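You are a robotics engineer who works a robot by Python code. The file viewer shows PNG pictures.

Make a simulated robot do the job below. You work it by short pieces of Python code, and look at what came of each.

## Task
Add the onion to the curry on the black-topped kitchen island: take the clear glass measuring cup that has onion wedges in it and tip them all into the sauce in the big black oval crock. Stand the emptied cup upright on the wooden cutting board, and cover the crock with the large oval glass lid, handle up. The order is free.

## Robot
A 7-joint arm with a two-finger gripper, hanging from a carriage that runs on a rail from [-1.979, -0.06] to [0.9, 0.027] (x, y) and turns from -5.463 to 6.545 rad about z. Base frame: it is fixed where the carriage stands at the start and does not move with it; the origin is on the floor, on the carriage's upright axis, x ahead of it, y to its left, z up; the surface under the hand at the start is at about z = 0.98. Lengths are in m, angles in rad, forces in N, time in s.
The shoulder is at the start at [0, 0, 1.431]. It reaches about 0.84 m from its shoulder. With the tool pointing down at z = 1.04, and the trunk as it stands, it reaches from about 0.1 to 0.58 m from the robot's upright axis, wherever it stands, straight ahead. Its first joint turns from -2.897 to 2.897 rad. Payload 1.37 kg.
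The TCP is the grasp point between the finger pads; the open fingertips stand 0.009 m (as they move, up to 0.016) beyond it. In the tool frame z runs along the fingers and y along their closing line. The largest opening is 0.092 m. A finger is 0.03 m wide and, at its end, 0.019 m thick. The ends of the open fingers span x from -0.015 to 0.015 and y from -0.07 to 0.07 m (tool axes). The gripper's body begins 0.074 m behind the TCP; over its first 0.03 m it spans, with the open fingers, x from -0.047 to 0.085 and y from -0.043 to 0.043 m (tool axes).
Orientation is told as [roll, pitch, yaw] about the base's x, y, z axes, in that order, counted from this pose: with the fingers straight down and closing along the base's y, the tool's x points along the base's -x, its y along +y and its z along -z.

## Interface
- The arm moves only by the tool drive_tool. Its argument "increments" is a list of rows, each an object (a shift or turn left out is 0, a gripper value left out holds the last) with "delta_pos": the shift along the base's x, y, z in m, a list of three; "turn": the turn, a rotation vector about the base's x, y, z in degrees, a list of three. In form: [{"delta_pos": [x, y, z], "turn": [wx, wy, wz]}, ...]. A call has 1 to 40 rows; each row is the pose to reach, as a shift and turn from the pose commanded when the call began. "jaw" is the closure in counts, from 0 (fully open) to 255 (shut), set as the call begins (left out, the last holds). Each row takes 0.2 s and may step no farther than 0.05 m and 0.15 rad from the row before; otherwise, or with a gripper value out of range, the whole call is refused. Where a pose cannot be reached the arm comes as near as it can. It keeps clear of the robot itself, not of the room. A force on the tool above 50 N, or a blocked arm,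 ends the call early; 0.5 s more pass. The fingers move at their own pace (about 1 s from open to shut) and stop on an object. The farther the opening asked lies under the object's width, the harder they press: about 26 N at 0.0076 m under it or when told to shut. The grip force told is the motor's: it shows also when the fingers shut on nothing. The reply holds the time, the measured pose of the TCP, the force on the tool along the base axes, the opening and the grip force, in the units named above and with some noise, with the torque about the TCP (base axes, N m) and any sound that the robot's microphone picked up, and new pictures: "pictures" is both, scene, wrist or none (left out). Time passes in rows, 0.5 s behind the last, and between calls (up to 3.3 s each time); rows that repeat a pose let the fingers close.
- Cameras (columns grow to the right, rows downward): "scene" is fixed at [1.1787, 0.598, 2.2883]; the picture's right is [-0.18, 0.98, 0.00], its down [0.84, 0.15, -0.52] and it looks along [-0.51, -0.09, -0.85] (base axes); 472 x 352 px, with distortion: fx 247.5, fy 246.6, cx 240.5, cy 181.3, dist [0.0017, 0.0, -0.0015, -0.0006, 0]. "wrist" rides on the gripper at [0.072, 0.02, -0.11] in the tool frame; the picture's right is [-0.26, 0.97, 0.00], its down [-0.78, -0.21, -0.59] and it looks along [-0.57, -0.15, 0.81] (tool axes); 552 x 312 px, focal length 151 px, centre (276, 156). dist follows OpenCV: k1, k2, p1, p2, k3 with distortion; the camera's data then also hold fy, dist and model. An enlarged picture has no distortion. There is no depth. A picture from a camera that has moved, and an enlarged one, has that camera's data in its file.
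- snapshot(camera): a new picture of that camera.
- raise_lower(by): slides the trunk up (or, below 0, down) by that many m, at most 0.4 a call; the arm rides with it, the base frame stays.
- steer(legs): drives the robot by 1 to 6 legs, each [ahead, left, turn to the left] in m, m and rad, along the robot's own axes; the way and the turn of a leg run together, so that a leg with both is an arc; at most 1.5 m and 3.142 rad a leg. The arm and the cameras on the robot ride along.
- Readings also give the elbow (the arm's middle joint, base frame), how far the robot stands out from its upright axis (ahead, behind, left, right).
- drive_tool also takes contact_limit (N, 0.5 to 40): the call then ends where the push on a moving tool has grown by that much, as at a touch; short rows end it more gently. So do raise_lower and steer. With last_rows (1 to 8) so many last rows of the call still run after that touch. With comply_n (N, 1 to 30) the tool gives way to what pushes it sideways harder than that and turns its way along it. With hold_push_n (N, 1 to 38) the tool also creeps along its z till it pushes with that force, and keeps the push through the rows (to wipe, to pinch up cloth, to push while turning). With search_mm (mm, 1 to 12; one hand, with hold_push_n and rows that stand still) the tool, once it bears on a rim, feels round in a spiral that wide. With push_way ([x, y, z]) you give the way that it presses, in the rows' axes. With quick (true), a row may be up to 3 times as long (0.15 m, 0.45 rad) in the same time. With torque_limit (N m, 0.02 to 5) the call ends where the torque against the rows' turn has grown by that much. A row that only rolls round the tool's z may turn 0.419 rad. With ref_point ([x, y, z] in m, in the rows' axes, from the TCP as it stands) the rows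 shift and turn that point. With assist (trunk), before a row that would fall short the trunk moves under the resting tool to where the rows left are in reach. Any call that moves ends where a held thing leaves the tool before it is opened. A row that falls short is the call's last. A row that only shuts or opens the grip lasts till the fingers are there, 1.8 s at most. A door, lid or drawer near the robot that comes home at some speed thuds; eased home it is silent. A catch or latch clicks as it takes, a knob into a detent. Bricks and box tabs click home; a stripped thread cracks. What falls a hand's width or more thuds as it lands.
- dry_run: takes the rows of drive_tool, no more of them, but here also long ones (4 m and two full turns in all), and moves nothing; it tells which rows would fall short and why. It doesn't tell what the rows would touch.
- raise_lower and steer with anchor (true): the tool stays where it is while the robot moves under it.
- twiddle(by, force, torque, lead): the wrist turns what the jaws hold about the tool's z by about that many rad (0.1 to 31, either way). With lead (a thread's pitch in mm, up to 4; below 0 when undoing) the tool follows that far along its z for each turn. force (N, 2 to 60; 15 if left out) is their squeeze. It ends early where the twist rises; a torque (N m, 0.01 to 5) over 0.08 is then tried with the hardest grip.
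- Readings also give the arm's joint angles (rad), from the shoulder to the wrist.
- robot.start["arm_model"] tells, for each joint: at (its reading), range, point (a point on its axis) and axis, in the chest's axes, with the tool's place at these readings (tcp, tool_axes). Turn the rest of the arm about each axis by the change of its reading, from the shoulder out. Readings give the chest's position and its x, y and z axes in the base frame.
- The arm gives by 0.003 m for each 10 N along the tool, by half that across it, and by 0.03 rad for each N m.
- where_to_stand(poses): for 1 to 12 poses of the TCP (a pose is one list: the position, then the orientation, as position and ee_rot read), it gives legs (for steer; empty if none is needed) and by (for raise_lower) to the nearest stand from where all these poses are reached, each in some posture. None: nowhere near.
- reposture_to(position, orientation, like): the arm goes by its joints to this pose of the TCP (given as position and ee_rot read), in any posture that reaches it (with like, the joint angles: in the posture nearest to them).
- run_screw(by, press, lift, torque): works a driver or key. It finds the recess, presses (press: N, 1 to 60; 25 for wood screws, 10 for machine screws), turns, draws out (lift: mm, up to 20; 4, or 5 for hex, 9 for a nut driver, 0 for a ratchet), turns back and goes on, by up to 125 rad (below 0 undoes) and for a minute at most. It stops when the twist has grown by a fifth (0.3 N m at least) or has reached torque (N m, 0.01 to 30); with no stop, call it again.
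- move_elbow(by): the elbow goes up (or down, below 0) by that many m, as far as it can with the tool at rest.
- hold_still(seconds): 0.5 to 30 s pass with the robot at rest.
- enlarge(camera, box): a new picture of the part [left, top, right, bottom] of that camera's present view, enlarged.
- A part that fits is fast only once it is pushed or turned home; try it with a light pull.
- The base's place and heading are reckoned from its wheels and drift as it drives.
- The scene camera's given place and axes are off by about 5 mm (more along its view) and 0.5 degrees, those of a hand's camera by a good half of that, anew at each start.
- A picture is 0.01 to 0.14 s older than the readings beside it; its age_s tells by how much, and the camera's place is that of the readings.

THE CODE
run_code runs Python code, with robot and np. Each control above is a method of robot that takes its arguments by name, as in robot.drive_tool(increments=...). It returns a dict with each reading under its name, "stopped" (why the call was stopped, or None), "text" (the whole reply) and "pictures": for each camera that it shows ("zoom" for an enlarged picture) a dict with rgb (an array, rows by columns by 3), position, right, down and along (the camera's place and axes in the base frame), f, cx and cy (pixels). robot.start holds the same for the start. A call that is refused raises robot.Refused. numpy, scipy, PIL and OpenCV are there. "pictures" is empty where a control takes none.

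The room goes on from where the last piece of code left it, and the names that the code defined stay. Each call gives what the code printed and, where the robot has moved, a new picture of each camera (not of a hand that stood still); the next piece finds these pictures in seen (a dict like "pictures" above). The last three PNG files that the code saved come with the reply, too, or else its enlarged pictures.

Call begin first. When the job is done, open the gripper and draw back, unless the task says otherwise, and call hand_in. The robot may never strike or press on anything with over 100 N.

Request:
begin()

```text
The code runs in /workdir/runs/start0.
clock: 0.0
position: [0.3394, 0.2657, 0.9999]
ee_rot: [0.001, -0.001, 0.0]
ft_force: [-0.4, -0.2, 0.1]
moment: [-0.03, -0.04, 0.0]
width: 0.0917
grip_force: 0.0
joint angles: [-0.805, 0.187, 0.354, 1.356, 0.0, -1.899, 0.805]
elbow: [0.0958, 0.0997, 1.1642]
trunk travel left (down, up): [-0.55, 0.11]
robot x, y, heading: [0.0002, -0.0019, -0.003]
stands out: [0.386, 0.094, 0.357, 0.094]
chest position: [0.0009, -0.0006, 1.4305]
chest axes: [[1.0, 0.0, 0.0], [0.0, 1.0, 0.0], [0.0, 0.0, 1.0]]
at 0 s; pictures: scene, wrist
```

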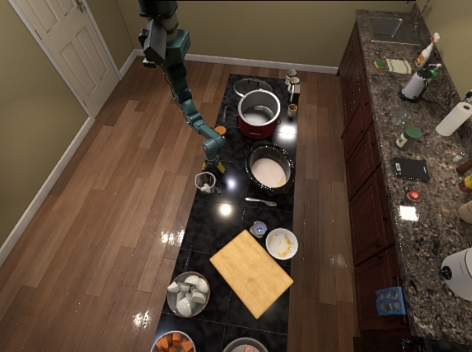

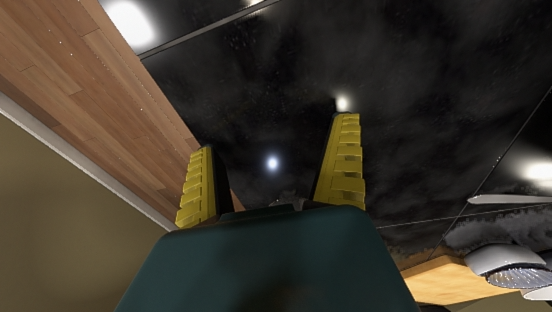

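```python
import numpy as np, cv2
from PIL import Image
print(robot.start.keys())
print(robot.start['arm_model'])
for k,v in robot.start['pictures'].items():
    print(k,{a:b for a,b in v.items() if a!='rgb'})
z=robot.enlarge(camera='scene',box=[180,60,330,200])
Image.fromarray(z['pictures']['zoom']['rgb']).save('a.png')
print({a:b for a,b in z['pictures']['zoom'].items() if a!='rgb'})
z=robot.enlarge(camera='scene',box=[140,200,320,352])
Image.fromarray(z['pictures']['zoom']['rgb']).save('b.png')
z=robot.enlarge(camera='scene',box=[180,150,250,210])
Image.fromarray(z['pictures']['zoom']['rgb']).save('c.png')
```

```text
dict_keys(['stopped', 'text', 'clock', 'position', 'ee_rot', 'ft_force', 'moment', 'width', 'grip_force', 'joint angles', 'elbow', 'trunk travel left (down, up)', 'robot x, y, heading', 'stands out', 'chest position', 'chest axes', 'pictures', 'arm_model'])
{'at': [-0.80547, 0.1871, 0.35448, 1.35682, 0.0, -1.89822, 0.80547], 'range': [[-2.86234, 2.86234], [-1.15192, 2.16421], [-0.45379, 1.65806], [0.03491, 2.56563], [-2.86234, 2.86234], [-2.00713, 2.00713], [-3.00197, 3.00197]], 'point': [[0.0, 0.0, 0.0983], [0.0, 0.0, 0.0], [0.0201, 0.0209, -0.1531], [0.0966, 0.1005, -0.2687], [0.1655, 0.1723, -0.2719], [0.339, 0.2657, -0.2082], [0.339, 0.2657, -0.2782]], 'axis': [[0.0, 0.0, -1.0], [0.7211, -0.6928, 0.0], [0.7211, -0.6928, 0.0], [0.7211, -0.6928, 0.0], [0.656, 0.6828, 0.3216], [0.7211, -0.6928, 0.0001], [0.0001, 0.0, -1.0]], 'slides': [False, False, False, False, False, False, False], 'tcp': [0.339, 0.2657, -0.4312], 'tool_axes': [[-1.0, 0.0, -0.0001], [0.0, 1.0, 0.0], [0.0001, 0.0, -1.0]]}
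scene {'position': array([1.1787, 0.598 , 2.2883]), 'right': array([-0.1808,  0.9835,  0.    ]), 'down': array([ 0.8393,  0.1543, -0.5213]), 'along': array([-0.5127, -0.0942, -0.8534]), 'f': 247.5, 'cx': 240.5, 'cy': 181.3, 'fy': 246.6, 'dist': array([ 0.0017,  0.    , -0.0015, -0.0006,  0.    ]), 'model': 'radial', 'age_s': 0.043}
wrist {'position': array([0.2675, 0.2845, 1.1092]), 'right': array([ 0.2638,  0.9646, -0.    ]), 'down': array([ 0.779 , -0.2131,  0.5896]), 'along': array([ 0.5688, -0.1556, -0.8077]), 'f': 151.3, 'cx': 276.0, 'cy': 156.0, 'age_s': 0.019}
{'position': array([1.1787, 0.598 , 2.2883]), 'right': array([-0.1808,  0.9835,  0.    ]), 'down': array([ 0.8393,  0.1543, -0.5213]), 'along': array([-0.5127, -0.0942, -0.8534]), 'f': 618.9, 'cx': 199.6, 'cy': 303.6, 'age_s': 0.043}
at 0 s; pictures: a.png, b.png, c.png
```

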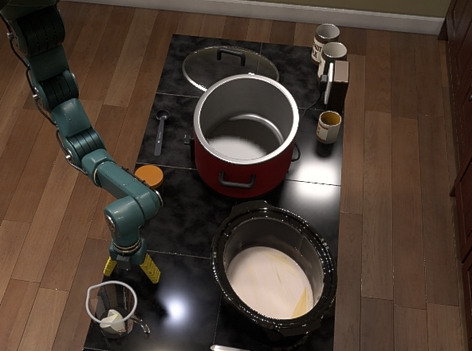

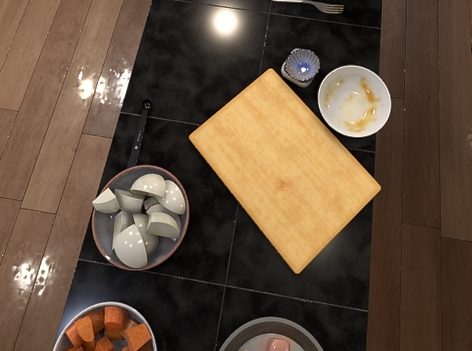

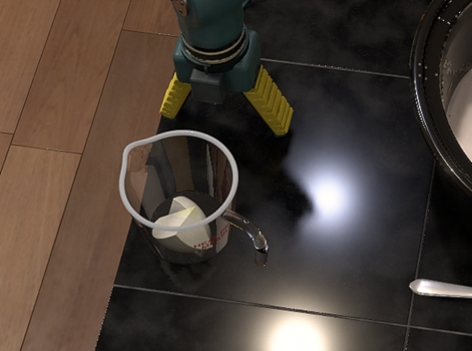

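```python
def save(rgb,name,scale=2):
    im=Image.fromarray(rgb)
    if scale!=1: im=im.resize((int(im.width*scale),int(im.height*scale)),Image.BICUBIC)
    im.save(name)
def zoom(cam,box,name,scale=2):
    z=robot.enlarge(camera=cam,box=box)['pictures']['zoom']
    save(z['rgb'],name,scale)
    z=dict(z); z['scale']=scale
    return z
def ray(c,u,v):
    s=c.get('scale',1)
    if s!=1:
        u=(u+0.5)/s-0.5; v=(v+0.5)/s-0.5
    x=(u-c['cx'])/c['f']; y=(v-c['cy'])/c.get('fy',c['f'])
    d=np.array(c['along'])+x*np.array(c['right'])+y*np.array(c['down'])
    return np.array(c['position']),d/np.linalg.norm(d)
def onz(c,u,v,z):
    p,d=ray(c,u,v); return p+d*(z-p[2])/d[2]
def proj(c,P):
    P=np.atleast_2d(P)-np.array(c['position'])
    zz=P@np.array(c['along'])
    u=P@np.array(c['right'])/zz*c['f']+c['cx']; v=P@np.array(c['down'])/zz*c.get('fy',c['f'])+c['cy']
    s=c.get('scale',1)
    return np.stack([(u+0.5)*s-0.5,(v+0.5)*s-0.5],1)
def tri(obs):
    A=np.zeros((3,3));b=np.zeros(3)
    for c,u,v in obs:
        p,d=ray(c,u,v); M=np.eye(3)-np.outer(d,d); A+=M;b+=M@p
    X=np.linalg.solve(A,b)
    return X,[float(np.linalg.norm((np.eye(3)-np.outer(ray(c,u,v)[1],ray(c,u,v)[1]))@(X-ray(c,u,v)[0]))) for c,u,v in obs]
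zl=zoom('scene',[222,64,302,124],'a.png')
zc=zoom('scene',[230,135,310,195],'b.png')
zm=zoom('scene',[170,150,250,210],'c.png')
```

```text
at 0 s; pictures: a.png, b.png, c.png
```

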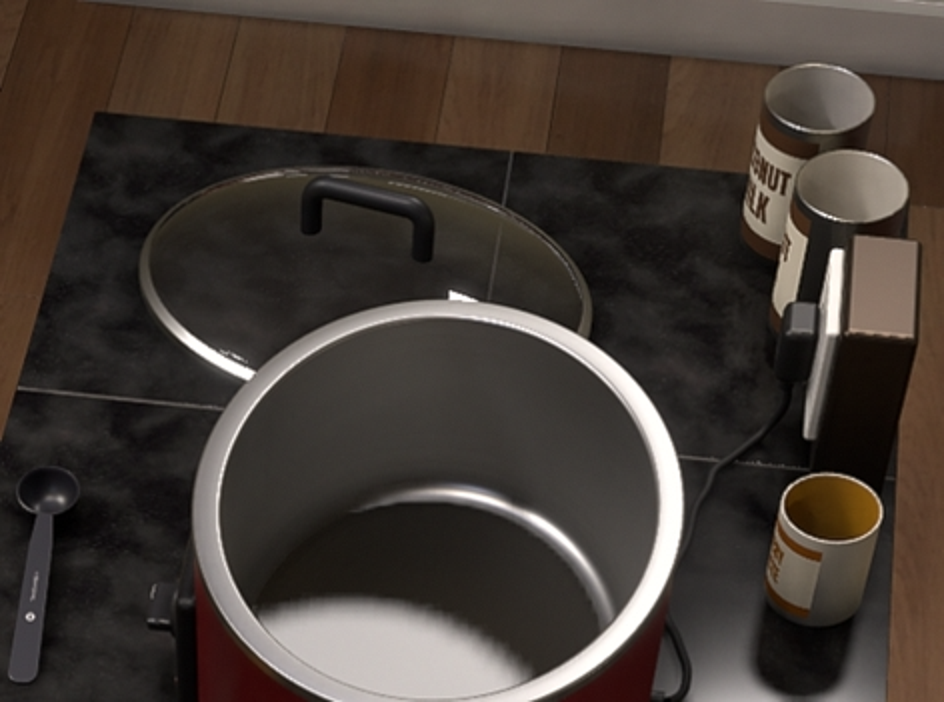

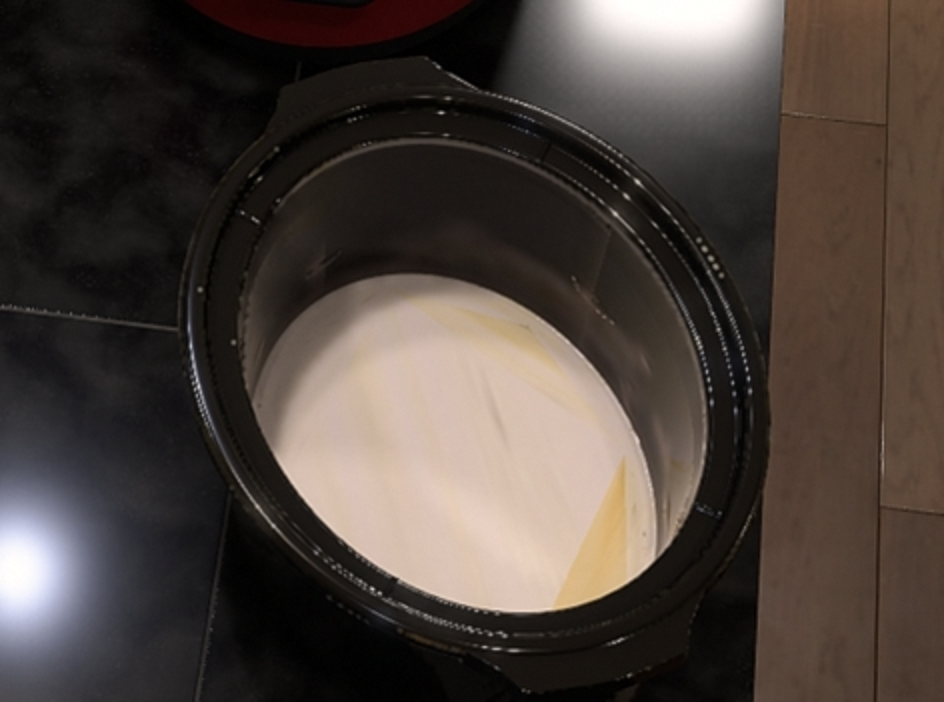

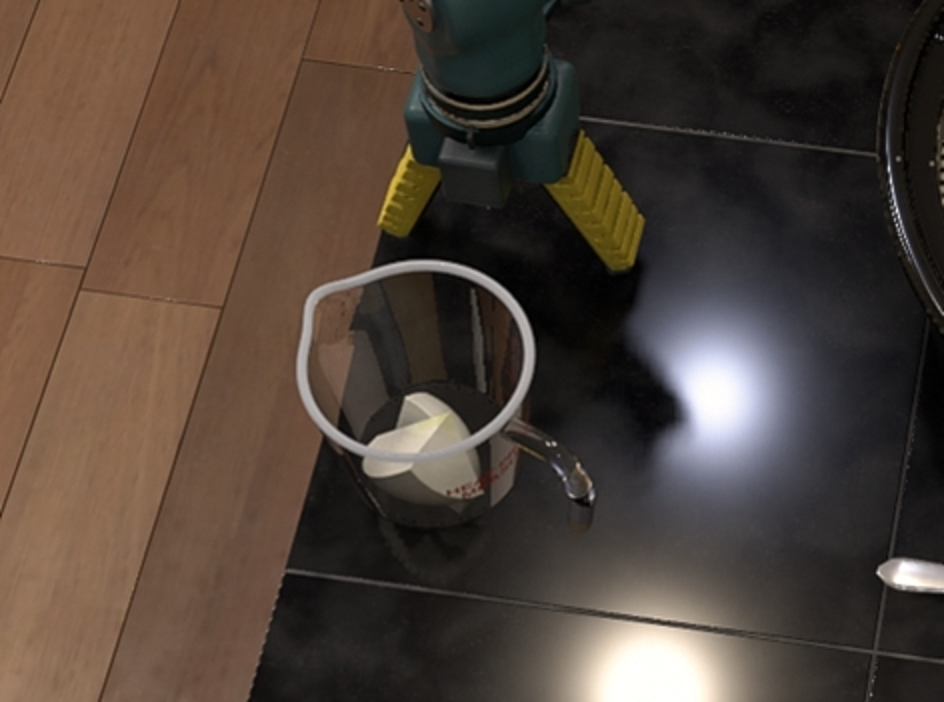

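```python
from scipy.spatial.transform import Rotation as Rot
S0=robot.start['pictures']['scene']; W0=robot.start['pictures']['wrist']
print(proj(zm,[[0.3394,0.2657,0.9999],[0.3394,0.2657+.06,0.99],[0.3394,0.2657-.06,0.99]]))
R0=np.diag([-1.,1,-1])
def Rof(rpy): return Rot.from_euler('xyz',rpy).as_matrix()@R0
def rpyof(R): return Rot.from_matrix(R@R0.T).as_euler('xyz')
cur={'p':np.array(robot.start['position']),'R':Rof(robot.start['ee_rot'])}
last=robot.start
def show(r):
    print({k:r[k] for k in ['stopped','position','ee_rot','ft_force','moment','width','grip_force','joint angles','elbow','robot x, y, heading','trunk travel left (down, up)'] if k in r})
r=robot.drive_tool(increments=[{'delta_pos':[0,0,0.04*i]} for i in range(1,6)],pictures='both')
print(r['text'])
W1=r['pictures']['wrist']
save(W1['rgb'],'a.png',2)
```

```text
[[504.21130268 211.28248549]
 [613.56291497 238.13844207]
 [399.11228238 205.17384186]]
clock: 1.6
position: [0.3376, 0.268, 1.1889]
ee_rot: [0.001, -0.001, 0.0]
ft_force: [0.6, 0.0, -0.3]
moment: [-0.05, 0.0, -0.02]
width: 0.0917
grip_force: 0.0
joint angles: [-0.81, -0.059, 1.466, 0.625, 0.0, -2.03, 0.812]
elbow: [0.1038, 0.1083, 1.3136]
out of reach, approached as far as the arm can: row 5 (row 5: joint 3, 6 at its end (1 is at the shoulder); short by 0.01 m and 0.0 rad)
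joints allow a turn about the tool's z of: [2.094, -3.665]
trunk travel left (down, up): [-0.55, 0.11]
robot x, y, heading: [0.0002, -0.0019, -0.003]
stands out: [0.385, 0.094, 0.361, 0.094]
chest position: [0.0013, 0.0008, 1.462]
chest axes: [[1.0, 0.0, 0.0], [0.0, 1.0, 0.0001], [0.0, -0.0001, 1.0]]
at 2 s; pictures: scene, wrist, a.png
```

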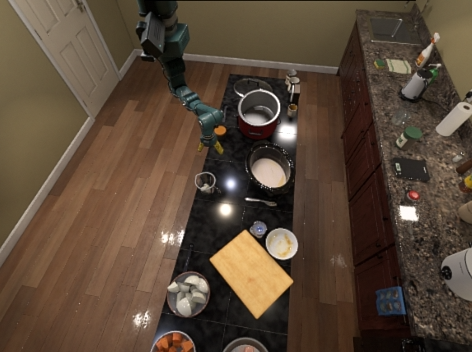

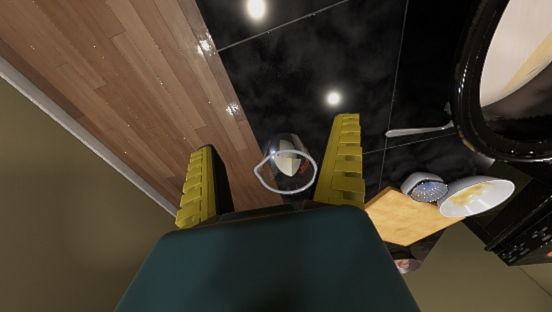

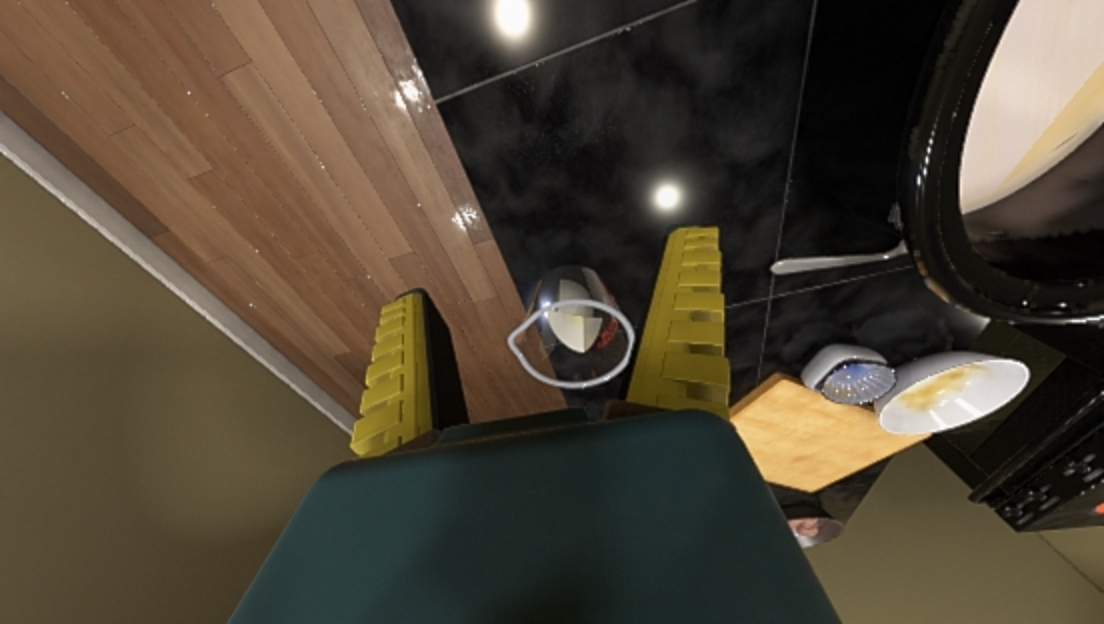

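```python
W1s=dict(W1); W1s['scale']=2
print(tri([(W1s,771,267),(zm,877,573)]))
print(tri([(W1s,771,298),(zm,876,653)]))
print('spout',tri([(W1s,510,343),(zm,312,296)]))
zm=zoom('scene',[170,150,250,210],'c.png')
zw=zoom('wrist',[230,120,350,210],'a.png')
zcup=zoom('scene',[185,165,230,200],'b.png')
```

```text
(array([0.50305936, 0.499338  , 0.9670743 ]), [0.000455423287440915, 0.00045542328744106953])
(array([0.54962864, 0.50580233, 0.96927949]), [0.0016266292902086584, 0.0016266292902087339])
spout (array([0.45157413, 0.19628109, 1.07000826]), [0.0046322784300170386, 0.004632278430016973])
at 2 s; pictures: c.png, a.png, b.png
```

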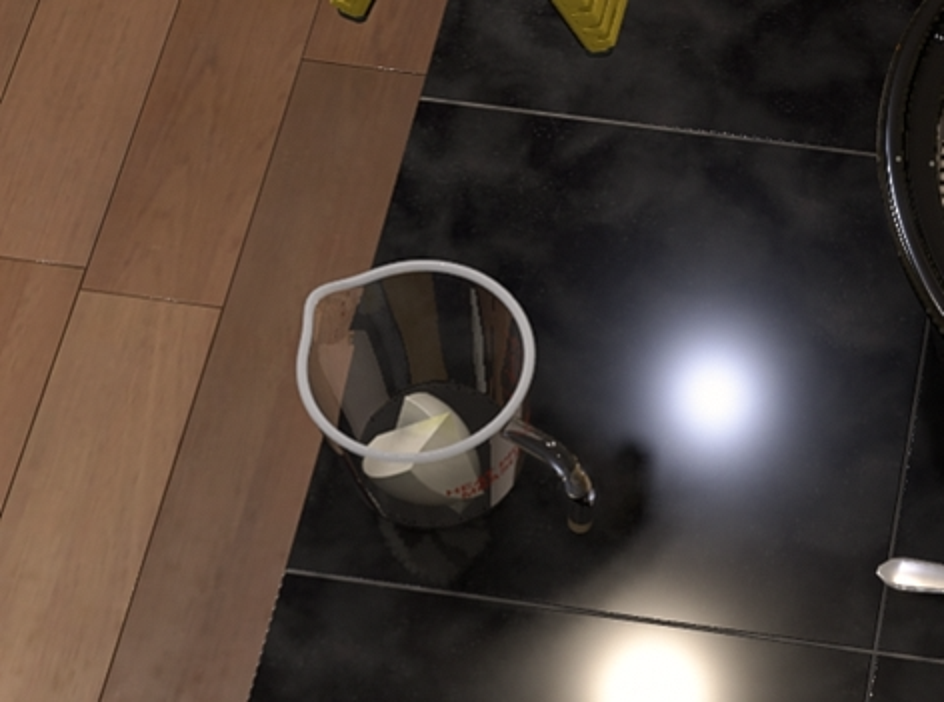

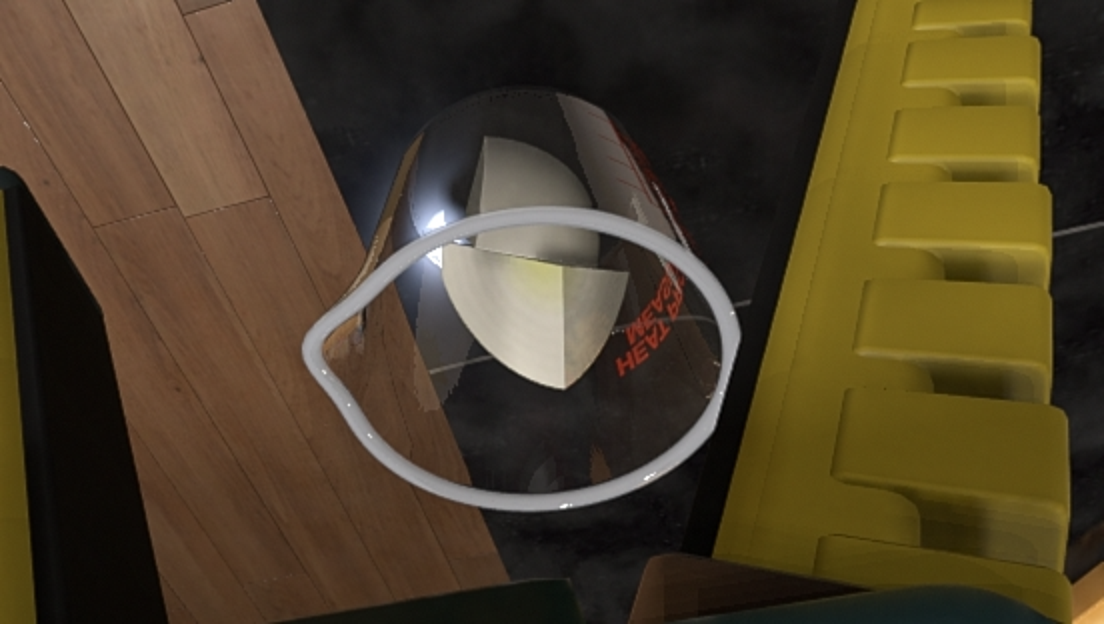

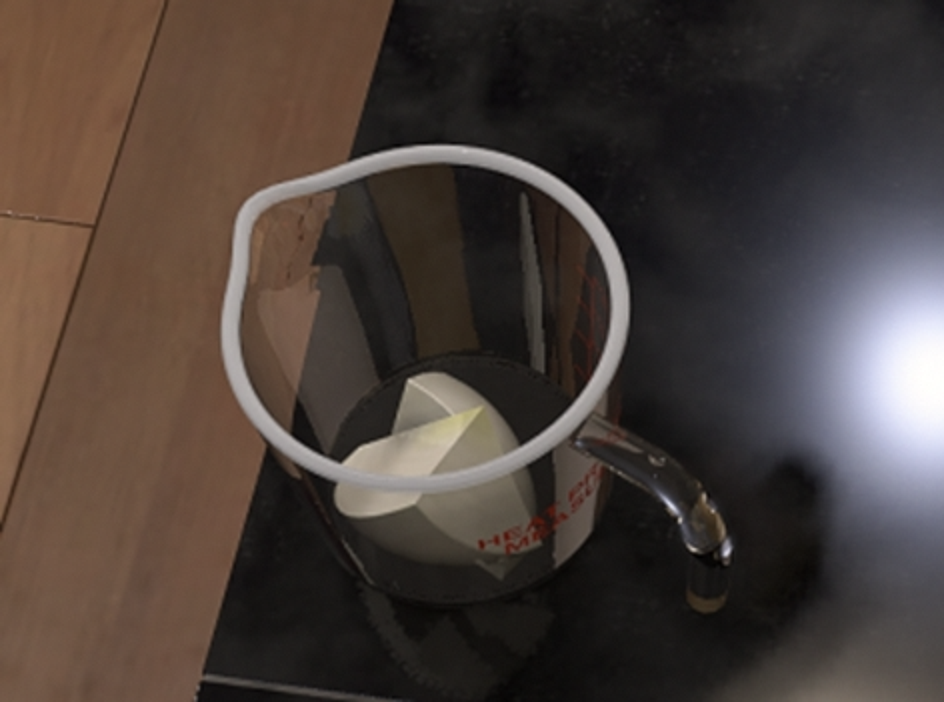

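```python
def upd(r):
    global last
    last=r; cur['p']=np.array(r['position']); cur['R']=Rof(r['ee_rot'])
    return r
upd(r)
def rows_to(wps,step=0.03,astep=0.10,p0=None,Rs=None):
    p0=cur['p'] if p0 is None else p0; Rs=cur['R'] if Rs is None else Rs
    rows=[];pp=p0.copy();RR=Rs.copy()
    for p,R in wps:
        p=pp if p is None else np.array(p,float); R=RR if R is None else R
        w=Rot.from_matrix(R@RR.T).as_rotvec()
        n=max(1,int(np.ceil(max(np.linalg.norm(p-pp)/step,np.linalg.norm(w)/astep))))
        for i in range(1,n+1):
            t=i/n
            pi=pp+(p-pp)*t; Ri=Rot.from_rotvec(w*t).as_matrix()@RR
            rows.append({'delta_pos':[float(a) for a in pi-p0],'turn':[float(a) for a in np.degrees(Rot.from_matrix(Ri@Rs.T).as_rotvec())]})
        pp=p;RR=R
    return rows
def brief(r):
    keep=[l for l in r['text'].split('\n') if not l.startswith(('chest axes','stands out','clock','joints allow'))]
    print(' | '.join(keep))
def go(p=None,R=None,step=0.03,astep=0.10,hold=0,quiet=False,**kw):
    rows=rows_to([(p,R)],step,astep)
    rows+= [rows[-1]]*hold
    r=upd(robot.drive_tool(increments=rows,**kw))
    if not quiet: brief(r)
    return r
def dry(wps,step=0.05,astep=0.15):
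    r=robot.dry_run(increments=rows_to(wps,step,astep)); print(r['text']); return r
def snap(cam,name=None,scale=2):
    c=dict(robot.snapshot(camera=cam)['pictures'][cam]); c['scale']=scale
    if name: save(c['rgb'],name,scale)
    return c
r=upd(robot.raise_lower(by=0.09)); brief(r)
r=go([0.36,0.33,1.19],Rof([0,0,0]))
W2=snap('wrist','a.png')
zw2=zoom('wrist',[190,110,350,200],'b.png')
```

```text
position: [0.3387, 0.2683, 1.2683] | ee_rot: [0.001, -0.001, 0.0] | ft_force: [-0.4, -0.1, -0.5] | moment: [-0.04, 0.05, -0.02] | width: 0.0917 | grip_force: 0.1 | joint angles: [-0.81, -0.066, 1.501, 0.578, 0.0, -2.012, 0.81] | elbow: [0.105, 0.1056, 1.3996] | out of reach, approached as far as the arm can: row 1 | trunk travel left (down, up): [-0.66, 0.0] | robot x, y, heading: [0.0002, -0.0019, -0.003] | chest position: [-0.0008, 0.0012, 1.5413]
position: [0.3607, 0.329, 1.1901] | ee_rot: [-0.004, 0.002, 0.0] | ft_force: [0.4, 0.1, 0.7] | moment: [-0.02, -0.01, 0.04] | width: 0.0917 | grip_force: 0.1 | joint angles: [-0.864, 0.209, 1.178, 0.354, 0.0, -1.747, 0.864] | elbow: [0.1231, 0.147, 1.3967] | trunk travel left (down, up): [-0.66, 0.0] | robot x, y, heading: [0.0002, -0.0019, -0.003] | chest position: [-0.0, 0.0001, 1.5445]
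at 4 s; pictures: scene, wrist, a.png, b.png
```

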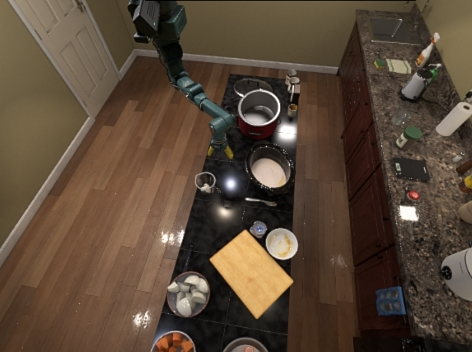

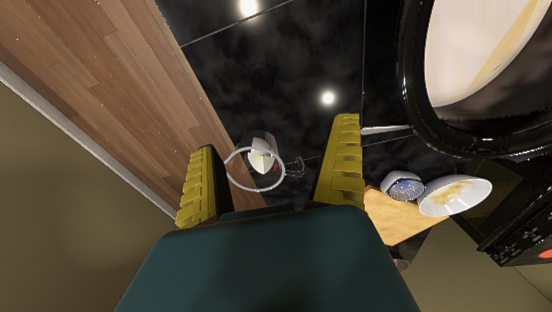

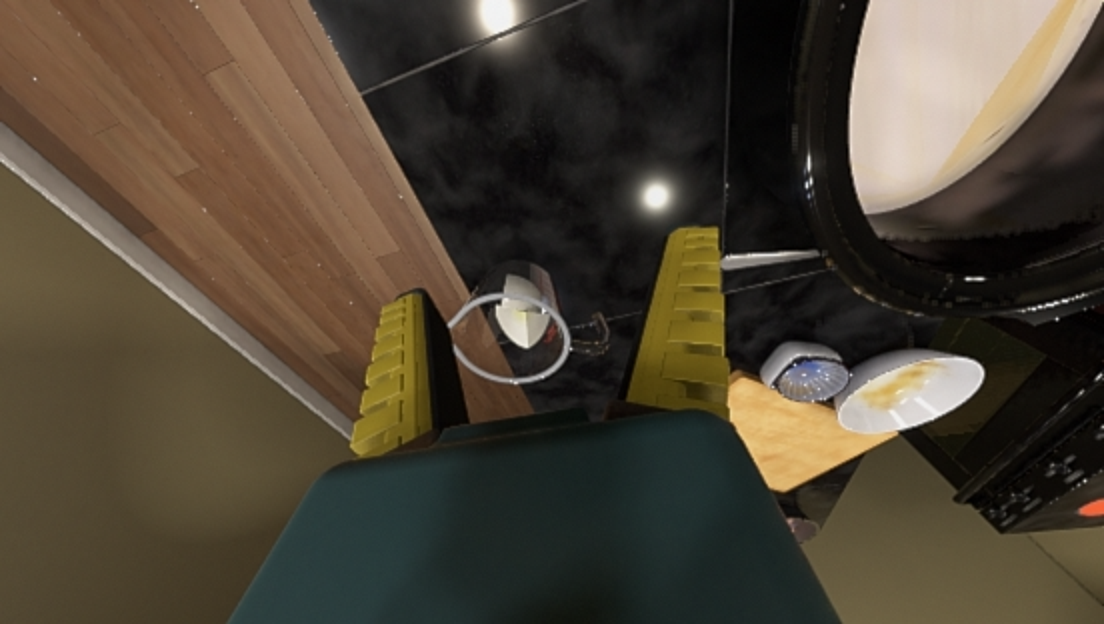

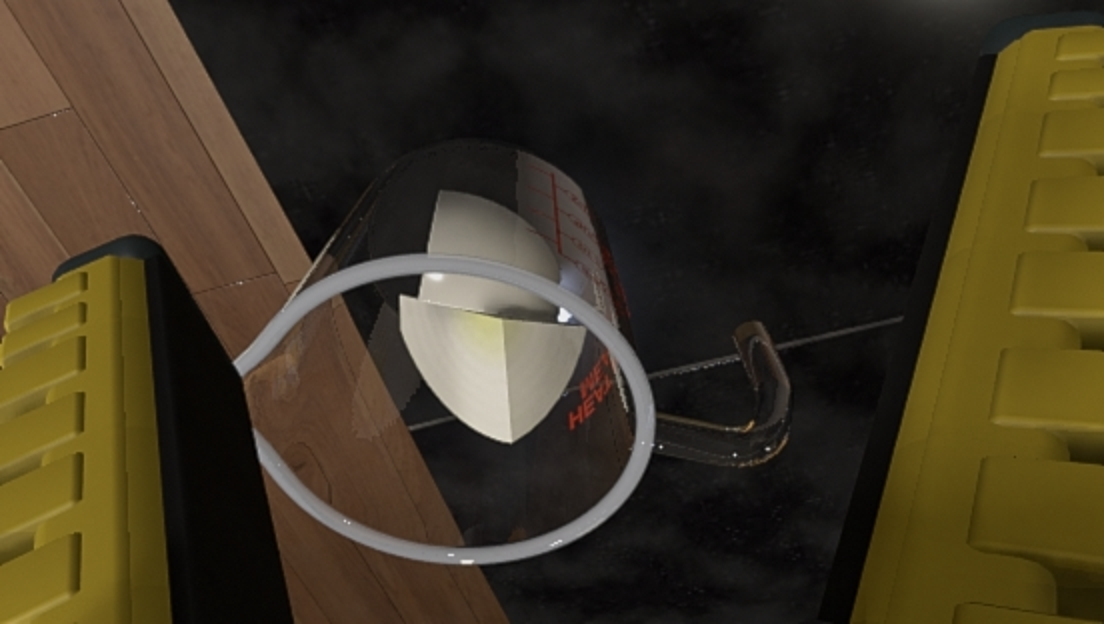

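```python
print('handle end',tri([(zw2,750,328),(zcup,706,603)]))
print('handle bend',tri([(zw2,765,447),(zcup,700,520)]))
print('grout/edge',tri([(W1s,437,102),(W2,361,94),(zm,420,98)]))
print('grout/edge w only',tri([(W1s,437,102),(W2,361,94)]))
print('wedge tip',tri([(zw,565,264),(zw2,503,318),(zcup,482,407)]))
from scipy.optimize import least_squares
rimA=[(zcup,[(440,153),(520,173),(590,228),(620,305),(596,383),(530,450),(430,484),(330,470),(262,415),(231,335)]),
(zw,[(545,214),(620,228),(690,270),(728,335),(700,425),(640,478),(550,502),(450,487),(380,447),(470,224)]),
(zw2,[(430,262),(520,274),(590,315),(635,375),(644,440),(610,503),(545,543),(465,556),(380,540),(310,503),(350,275)])]
def res(x):
    out=[]
    for c,pts in rimA:
        for u,v in pts:
            P=onz(c,u,v,x[2]); out.append(np.hypot(P[0]-x[0],P[1]-x[1])-x[3])
    return out
s=least_squares(res,[0.48,0.25,1.08,0.055]); print(s.x,np.round(s.fun*1000,1))
for c,pts in rimA:
    for z in (1.07,1.08,1.09):
        P=np.array([onz(c,u,v,z) for u,v in pts])
        s=least_squares(lambda x:np.hypot(P[:,0]-x[0],P[:,1]-x[1])-x[2],[0.48,0.25,0.05]); print(z,s.x.round(4),np.std(s.fun).round(5))
```

```text
handle end (array([0.51933241, 0.34574911, 0.99574569]), [0.0029559600488330328, 0.002955960048833149])
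handle bend (array([0.52277824, 0.34604637, 1.05331034]), [0.0059723373439943125, 0.0059723373439942076])
grout/edge (array([0.24579574, 0.18491051, 0.96433624]), [0.0015166286636344652, 0.004403106745287893, 0.0057461674883266855])
grout/edge w only (array([0.24667455, 0.18882949, 0.98167762]), [0.0004040845127688707, 0.00040408451276891856])
wedge tip (array([0.47755982, 0.26784143, 1.0183695 ]), [0.0014655274585091726, 0.0032808709378061157, 0.004519321464066135])
[0.47803853 0.25569684 1.06850714 0.05684168] [-2.1 -0.8  2.   5.   4.7  4.   2.2 -0.6 -4.5 -6.1 -0.3 -1.8 -2.7 -2.2
 -2.4  0.5  1.5  1.   2.3  0.9  1.   0.4 -1.4 -2.7 -2.7 -2.3 -1.   0.6
  1.5  3.4  2.7]
1.07 [0.4801 0.2619 0.0558] 0.0005
1.08 [0.4858 0.2647 0.0553] 0.0005
1.09 [0.4915 0.2674 0.0548] 0.00049
1.07 [0.4769 0.2535 0.0566] 0.00066
1.08 [0.4676 0.2549 0.0541] 0.00063
1.09 [0.4584 0.2563 0.0517] 0.0006
1.07 [0.4755 0.2531 0.0572] 0.00028
1.08 [0.4673 0.2573 0.0547] 0.00026
1.09 [0.4592 0.2614 0.0522] 0.00025
at 4 s; pictures: none, as the robot has not moved
```

```python
r=upd(robot.drive_tool(increments=[{'delta_pos':[0,0,0]}]*2,jaw=222)); brief(r)
r=upd(robot.drive_tool(increments=[{'delta_pos':[0,0,0]}]*4)); brief(r)
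pp=proj(S0,cur['p'])[0]; print(pp)
zg=zoom('scene',[int(pp[0])-30,int(pp[1])-32,int(pp[0])+30,int(pp[1])+13],'a.png')
zg2=zoom('wrist',[190,100,390,230],'b.png')
```

```text
position: [0.3605, 0.3284, 1.1891] | ee_rot: [-0.002, 0.002, 0.0] | ft_force: [-0.2, -0.4, 0.2] | mean force: [0.01, -0.11, -0.04] | moment: [0.01, 0.0, 0.03] | width: 0.0128 | grip_force: 3.1 | joint angles: [-0.864, 0.208, 1.178, 0.356, 0.0, -1.745, 0.864] | elbow: [0.1231, 0.147, 1.3967] | trunk travel left (down, up): [-0.66, 0.0] | robot x, y, heading: [0.0002, -0.0019, -0.003] | chest position: [-0.0, 0.0001, 1.5445]
position: [0.3605, 0.3284, 1.1891] | ee_rot: [-0.002, 0.002, 0.0] | ft_force: [-0.3, 0.5, 0.1] | mean force: [0.15, 0.11, -0.11] | moment: [0.01, 0.0, -0.02] | width: 0.0128 | grip_force: 3.4 | joint angles: [-0.864, 0.208, 1.178, 0.356, 0.0, -1.745, 0.864] | elbow: [0.1231, 0.147, 1.3967] | trunk travel left (down, up): [-0.66, 0.0] | robot x, y, heading: [0.0002, -0.0019, -0.003] | chest position: [-0.0, 0.0001, 1.5445]
[219.52142684 153.60737533]
at 6 s; pictures: scene, wrist, a.png, b.png
```

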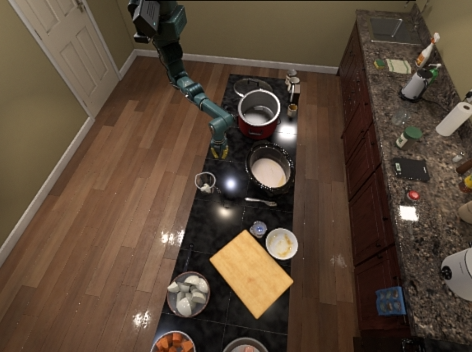

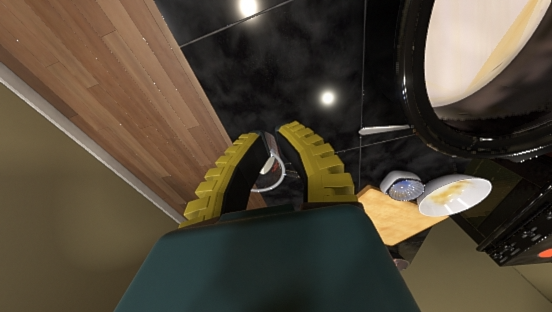

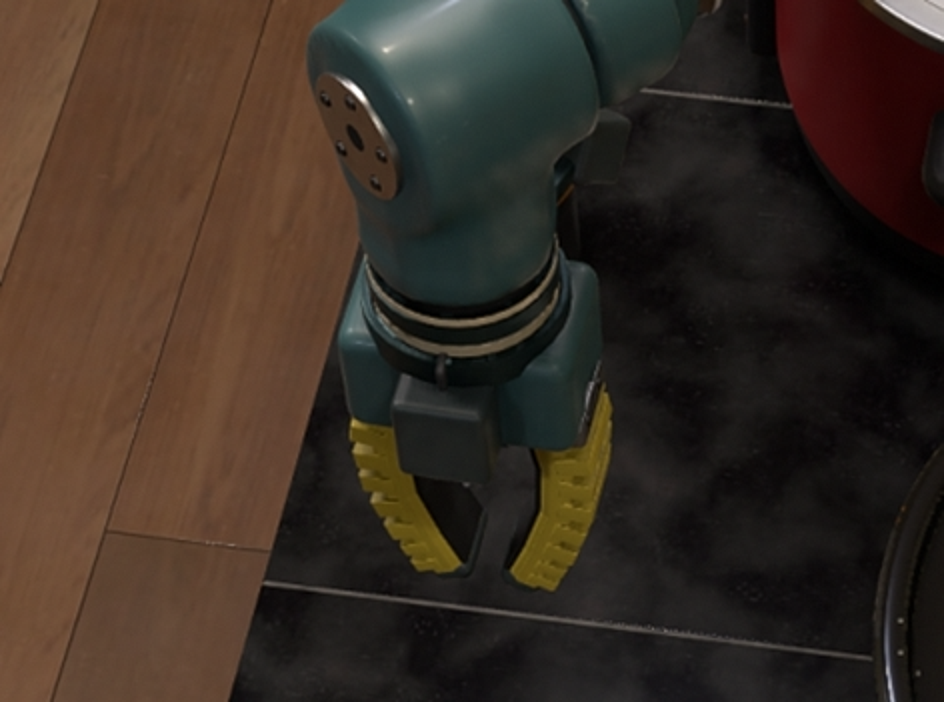

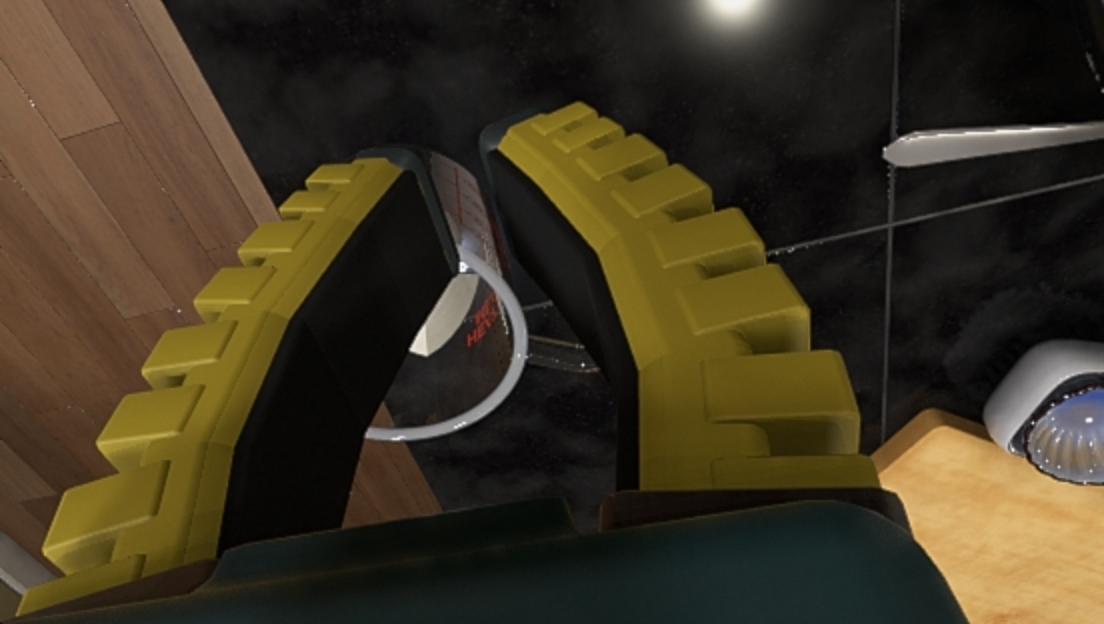

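```python
def rect(c,origin,ax,ay,xr,yr,res=0.0002,grid=0.01,gain=1.0):
    xs=np.arange(xr[0],xr[1],res); ys=np.arange(yr[1],yr[0],-res)
    X,Y=np.meshgrid(xs,ys)
    P=np.array(origin)+X[...,None]*np.array(ax)+Y[...,None]*np.array(ay)
    cc=dict(c); cc['scale']=1
    uv=proj(cc,P.reshape(-1,3)).reshape(*X.shape,2).astype(np.float32)
    im=cv2.remap(c['rgb'],uv[...,0],uv[...,1],cv2.INTER_CUBIC)
    if gain!=1: im=(255*(im/255.)**(1/gain)).astype(np.uint8)
    im=np.ascontiguousarray(im)
    if grid:
        ov=im.copy()
        for g in np.arange(np.ceil(xr[0]/grid),xr[1]/grid):
            u=int(round((g*grid-xr[0])/res)); cv2.line(ov,(u,0),(u,im.shape[0]),(0,255,255),1); cv2.putText(im,'%g'%round(g*grid*100,1),(u+2,12),0,0.4,(255,255,0),1);cv2.putText(ov,'%g'%round(g*grid*100,1),(u+2,12),0,0.4,(255,255,0),1)
        for g in np.arange(np.ceil(yr[0]/grid),yr[1]/grid):
            v=int(round((yr[1]-g*grid)/res)); cv2.line(ov,(0,v),(im.shape[1],v),(0,255,255),1); cv2.putText(im,'%g'%round(g*grid*100,1),(2,v-2),0,0.4,(255,255,0),1);cv2.putText(ov,'%g'%round(g*grid*100,1),(2,v-2),0,0.4,(255,255,0),1)
        im=cv2.addWeighted(im,0.8,ov,0.2,0)
    return im
def fingerview():
    c=robot.enlarge(camera='wrist',box=[170,95,380,230])['pictures']['zoom']
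    R=cur['R']; return rect(c,cur['p']+0.015*R[:,0],R[:,1],R[:,2],(-0.07,0.07),(-0.06,0.03),gain=1.8)
a=fingerview()
r=upd(robot.drive_tool(increments=[{'delta_pos':[0,0,0]}]*4,jaw=255)); print(r['width'],r['grip_force'])
b=fingerview()
r=upd(robot.drive_tool(increments=[{'delta_pos':[0,0,0]}]*6,jaw=150)); print(r['width'],r['grip_force'])
c=fingerview()
r=upd(robot.drive_tool(increments=[{'delta_pos':[0,0,0]}]*6,jaw=0)); print(r['width'],r['grip_force'])
d=fingerview()
save(np.vstack([np.hstack([a,b]),np.hstack([c,d])]),'a.png',1)
```

```text
0.0 16.9
0.0388 2.6
0.0919 0.1
at 11 s; pictures: scene, wrist, a.png
```

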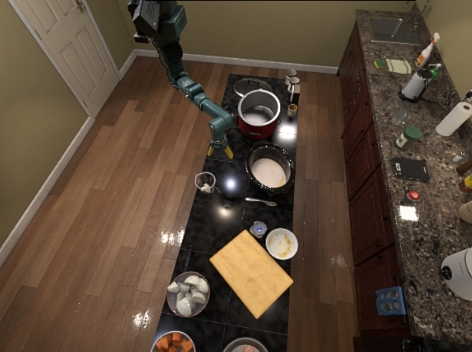

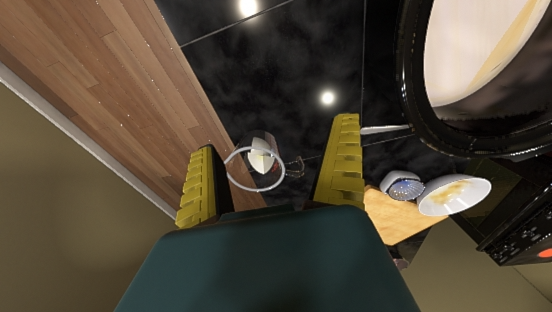

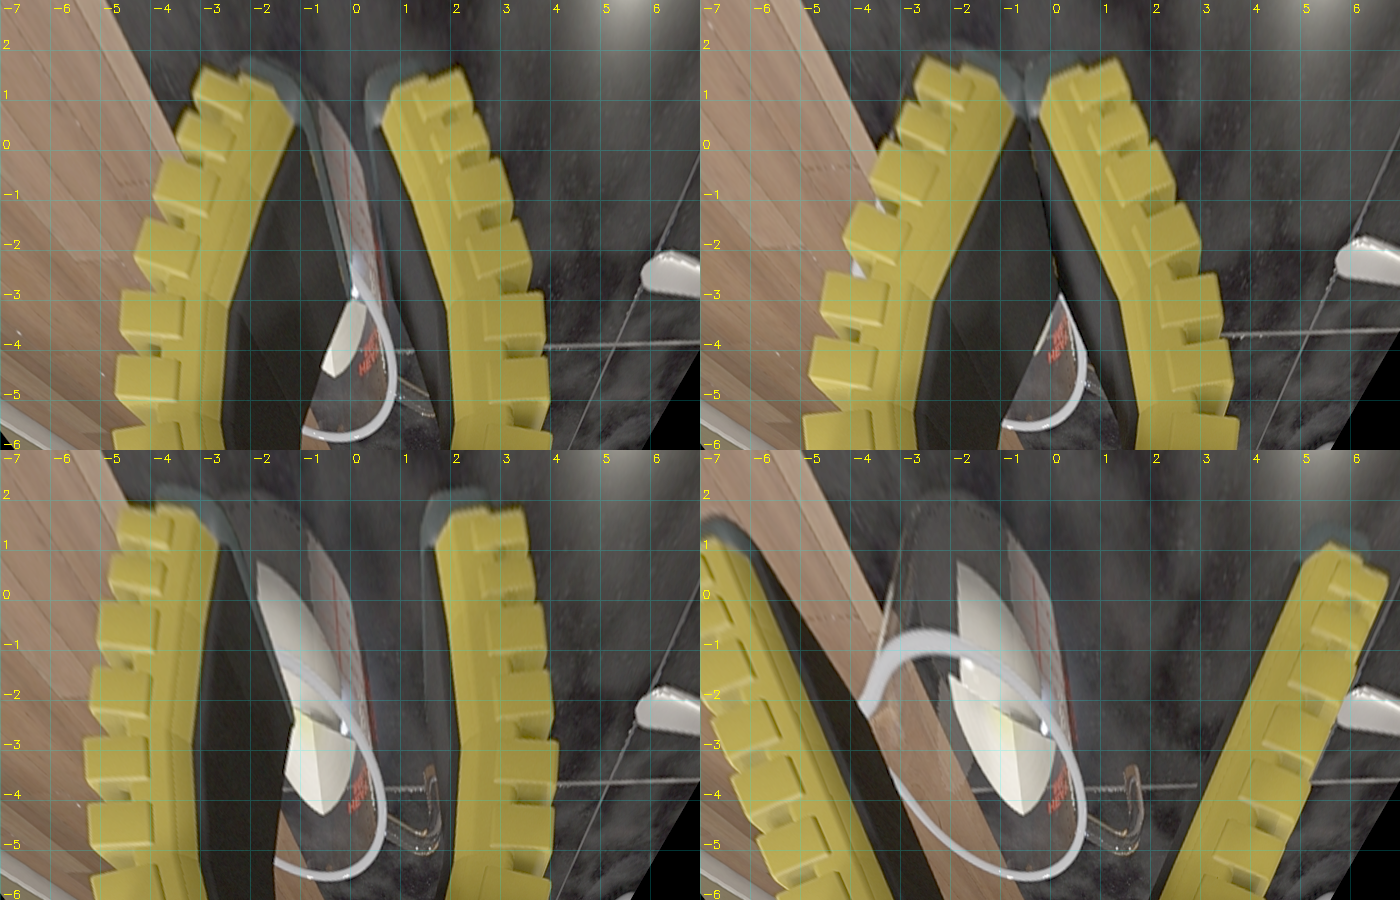

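```python
views=[]
def view(box=None,tag=''):
    r=upd(robot.hold_still(seconds=0.5))
    c=dict(robot.snapshot(camera='wrist')['pictures']['wrist']); c['tp']=cur['p'].copy(); c['tR']=cur['R'].copy(); c['tag']=tag
    return c
def zoomat(P,half=60,cam=None):
    c=cam
    u,v=proj(c,P)[0]
    box=[int(u-half),int(v-half*312/552),int(u+half),int(v+half*312/552)]
    z=dict(robot.enlarge(camera='wrist',box=box)['pictures']['zoom']); z['tp']=c['tp']; z['tR']=c['tR']
    return z
cupc=np.array([0.485,0.275,1.04])
cal=[]
for p,yaw in [([0.40,0.30,1.17],0),([0.43,0.22,1.17],55),([0.50,0.20,1.17],110),([0.43,0.33,1.17],-45)]:
    r=go(p,Rof([0,0,np.radians(yaw)]),astep=0.12,quiet=True); print(r['stopped'],r['position'],r['ee_rot'],r['joint angles'])
    c=view(); z=zoomat(cupc,90,c); cal.append((c,z))
save(np.vstack([np.hstack([cal[0][1]['rgb'],cal[1][1]['rgb']]),np.hstack([cal[2][1]['rgb'],cal[3][1]['rgb']])]),'a.png',1.4)
save(np.vstack([np.hstack([cal[0][0]['rgb'],cal[1][0]['rgb']]),np.hstack([cal[2][0]['rgb'],cal[3][0]['rgb']])]),'b.png',1.4)
```

```text
None [0.4, 0.2983, 1.1666] [-0.002, 0.004, 0.0] [-0.761, 0.283, 1.073, 0.319, 0.002, -1.679, 0.761]
None [0.4286, 0.2227, 1.1734] [0.009, -0.005, 0.96] [-0.599, 0.169, 1.183, 0.358, 0.01, -1.709, -0.36]
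None [0.5001, 0.1991, 1.1726] [-0.007, -0.005, 1.921] [-0.49, 0.55, 0.852, 0.232, 0.003, -1.625, -1.431]
None [0.4293, 0.3303, 1.1692] [0.006, 0.002, -0.781] [-0.766, 0.569, 0.803, 0.276, 0.002, -1.646, 1.548]
at 23 s; pictures: scene, wrist, a.png, b.png
```

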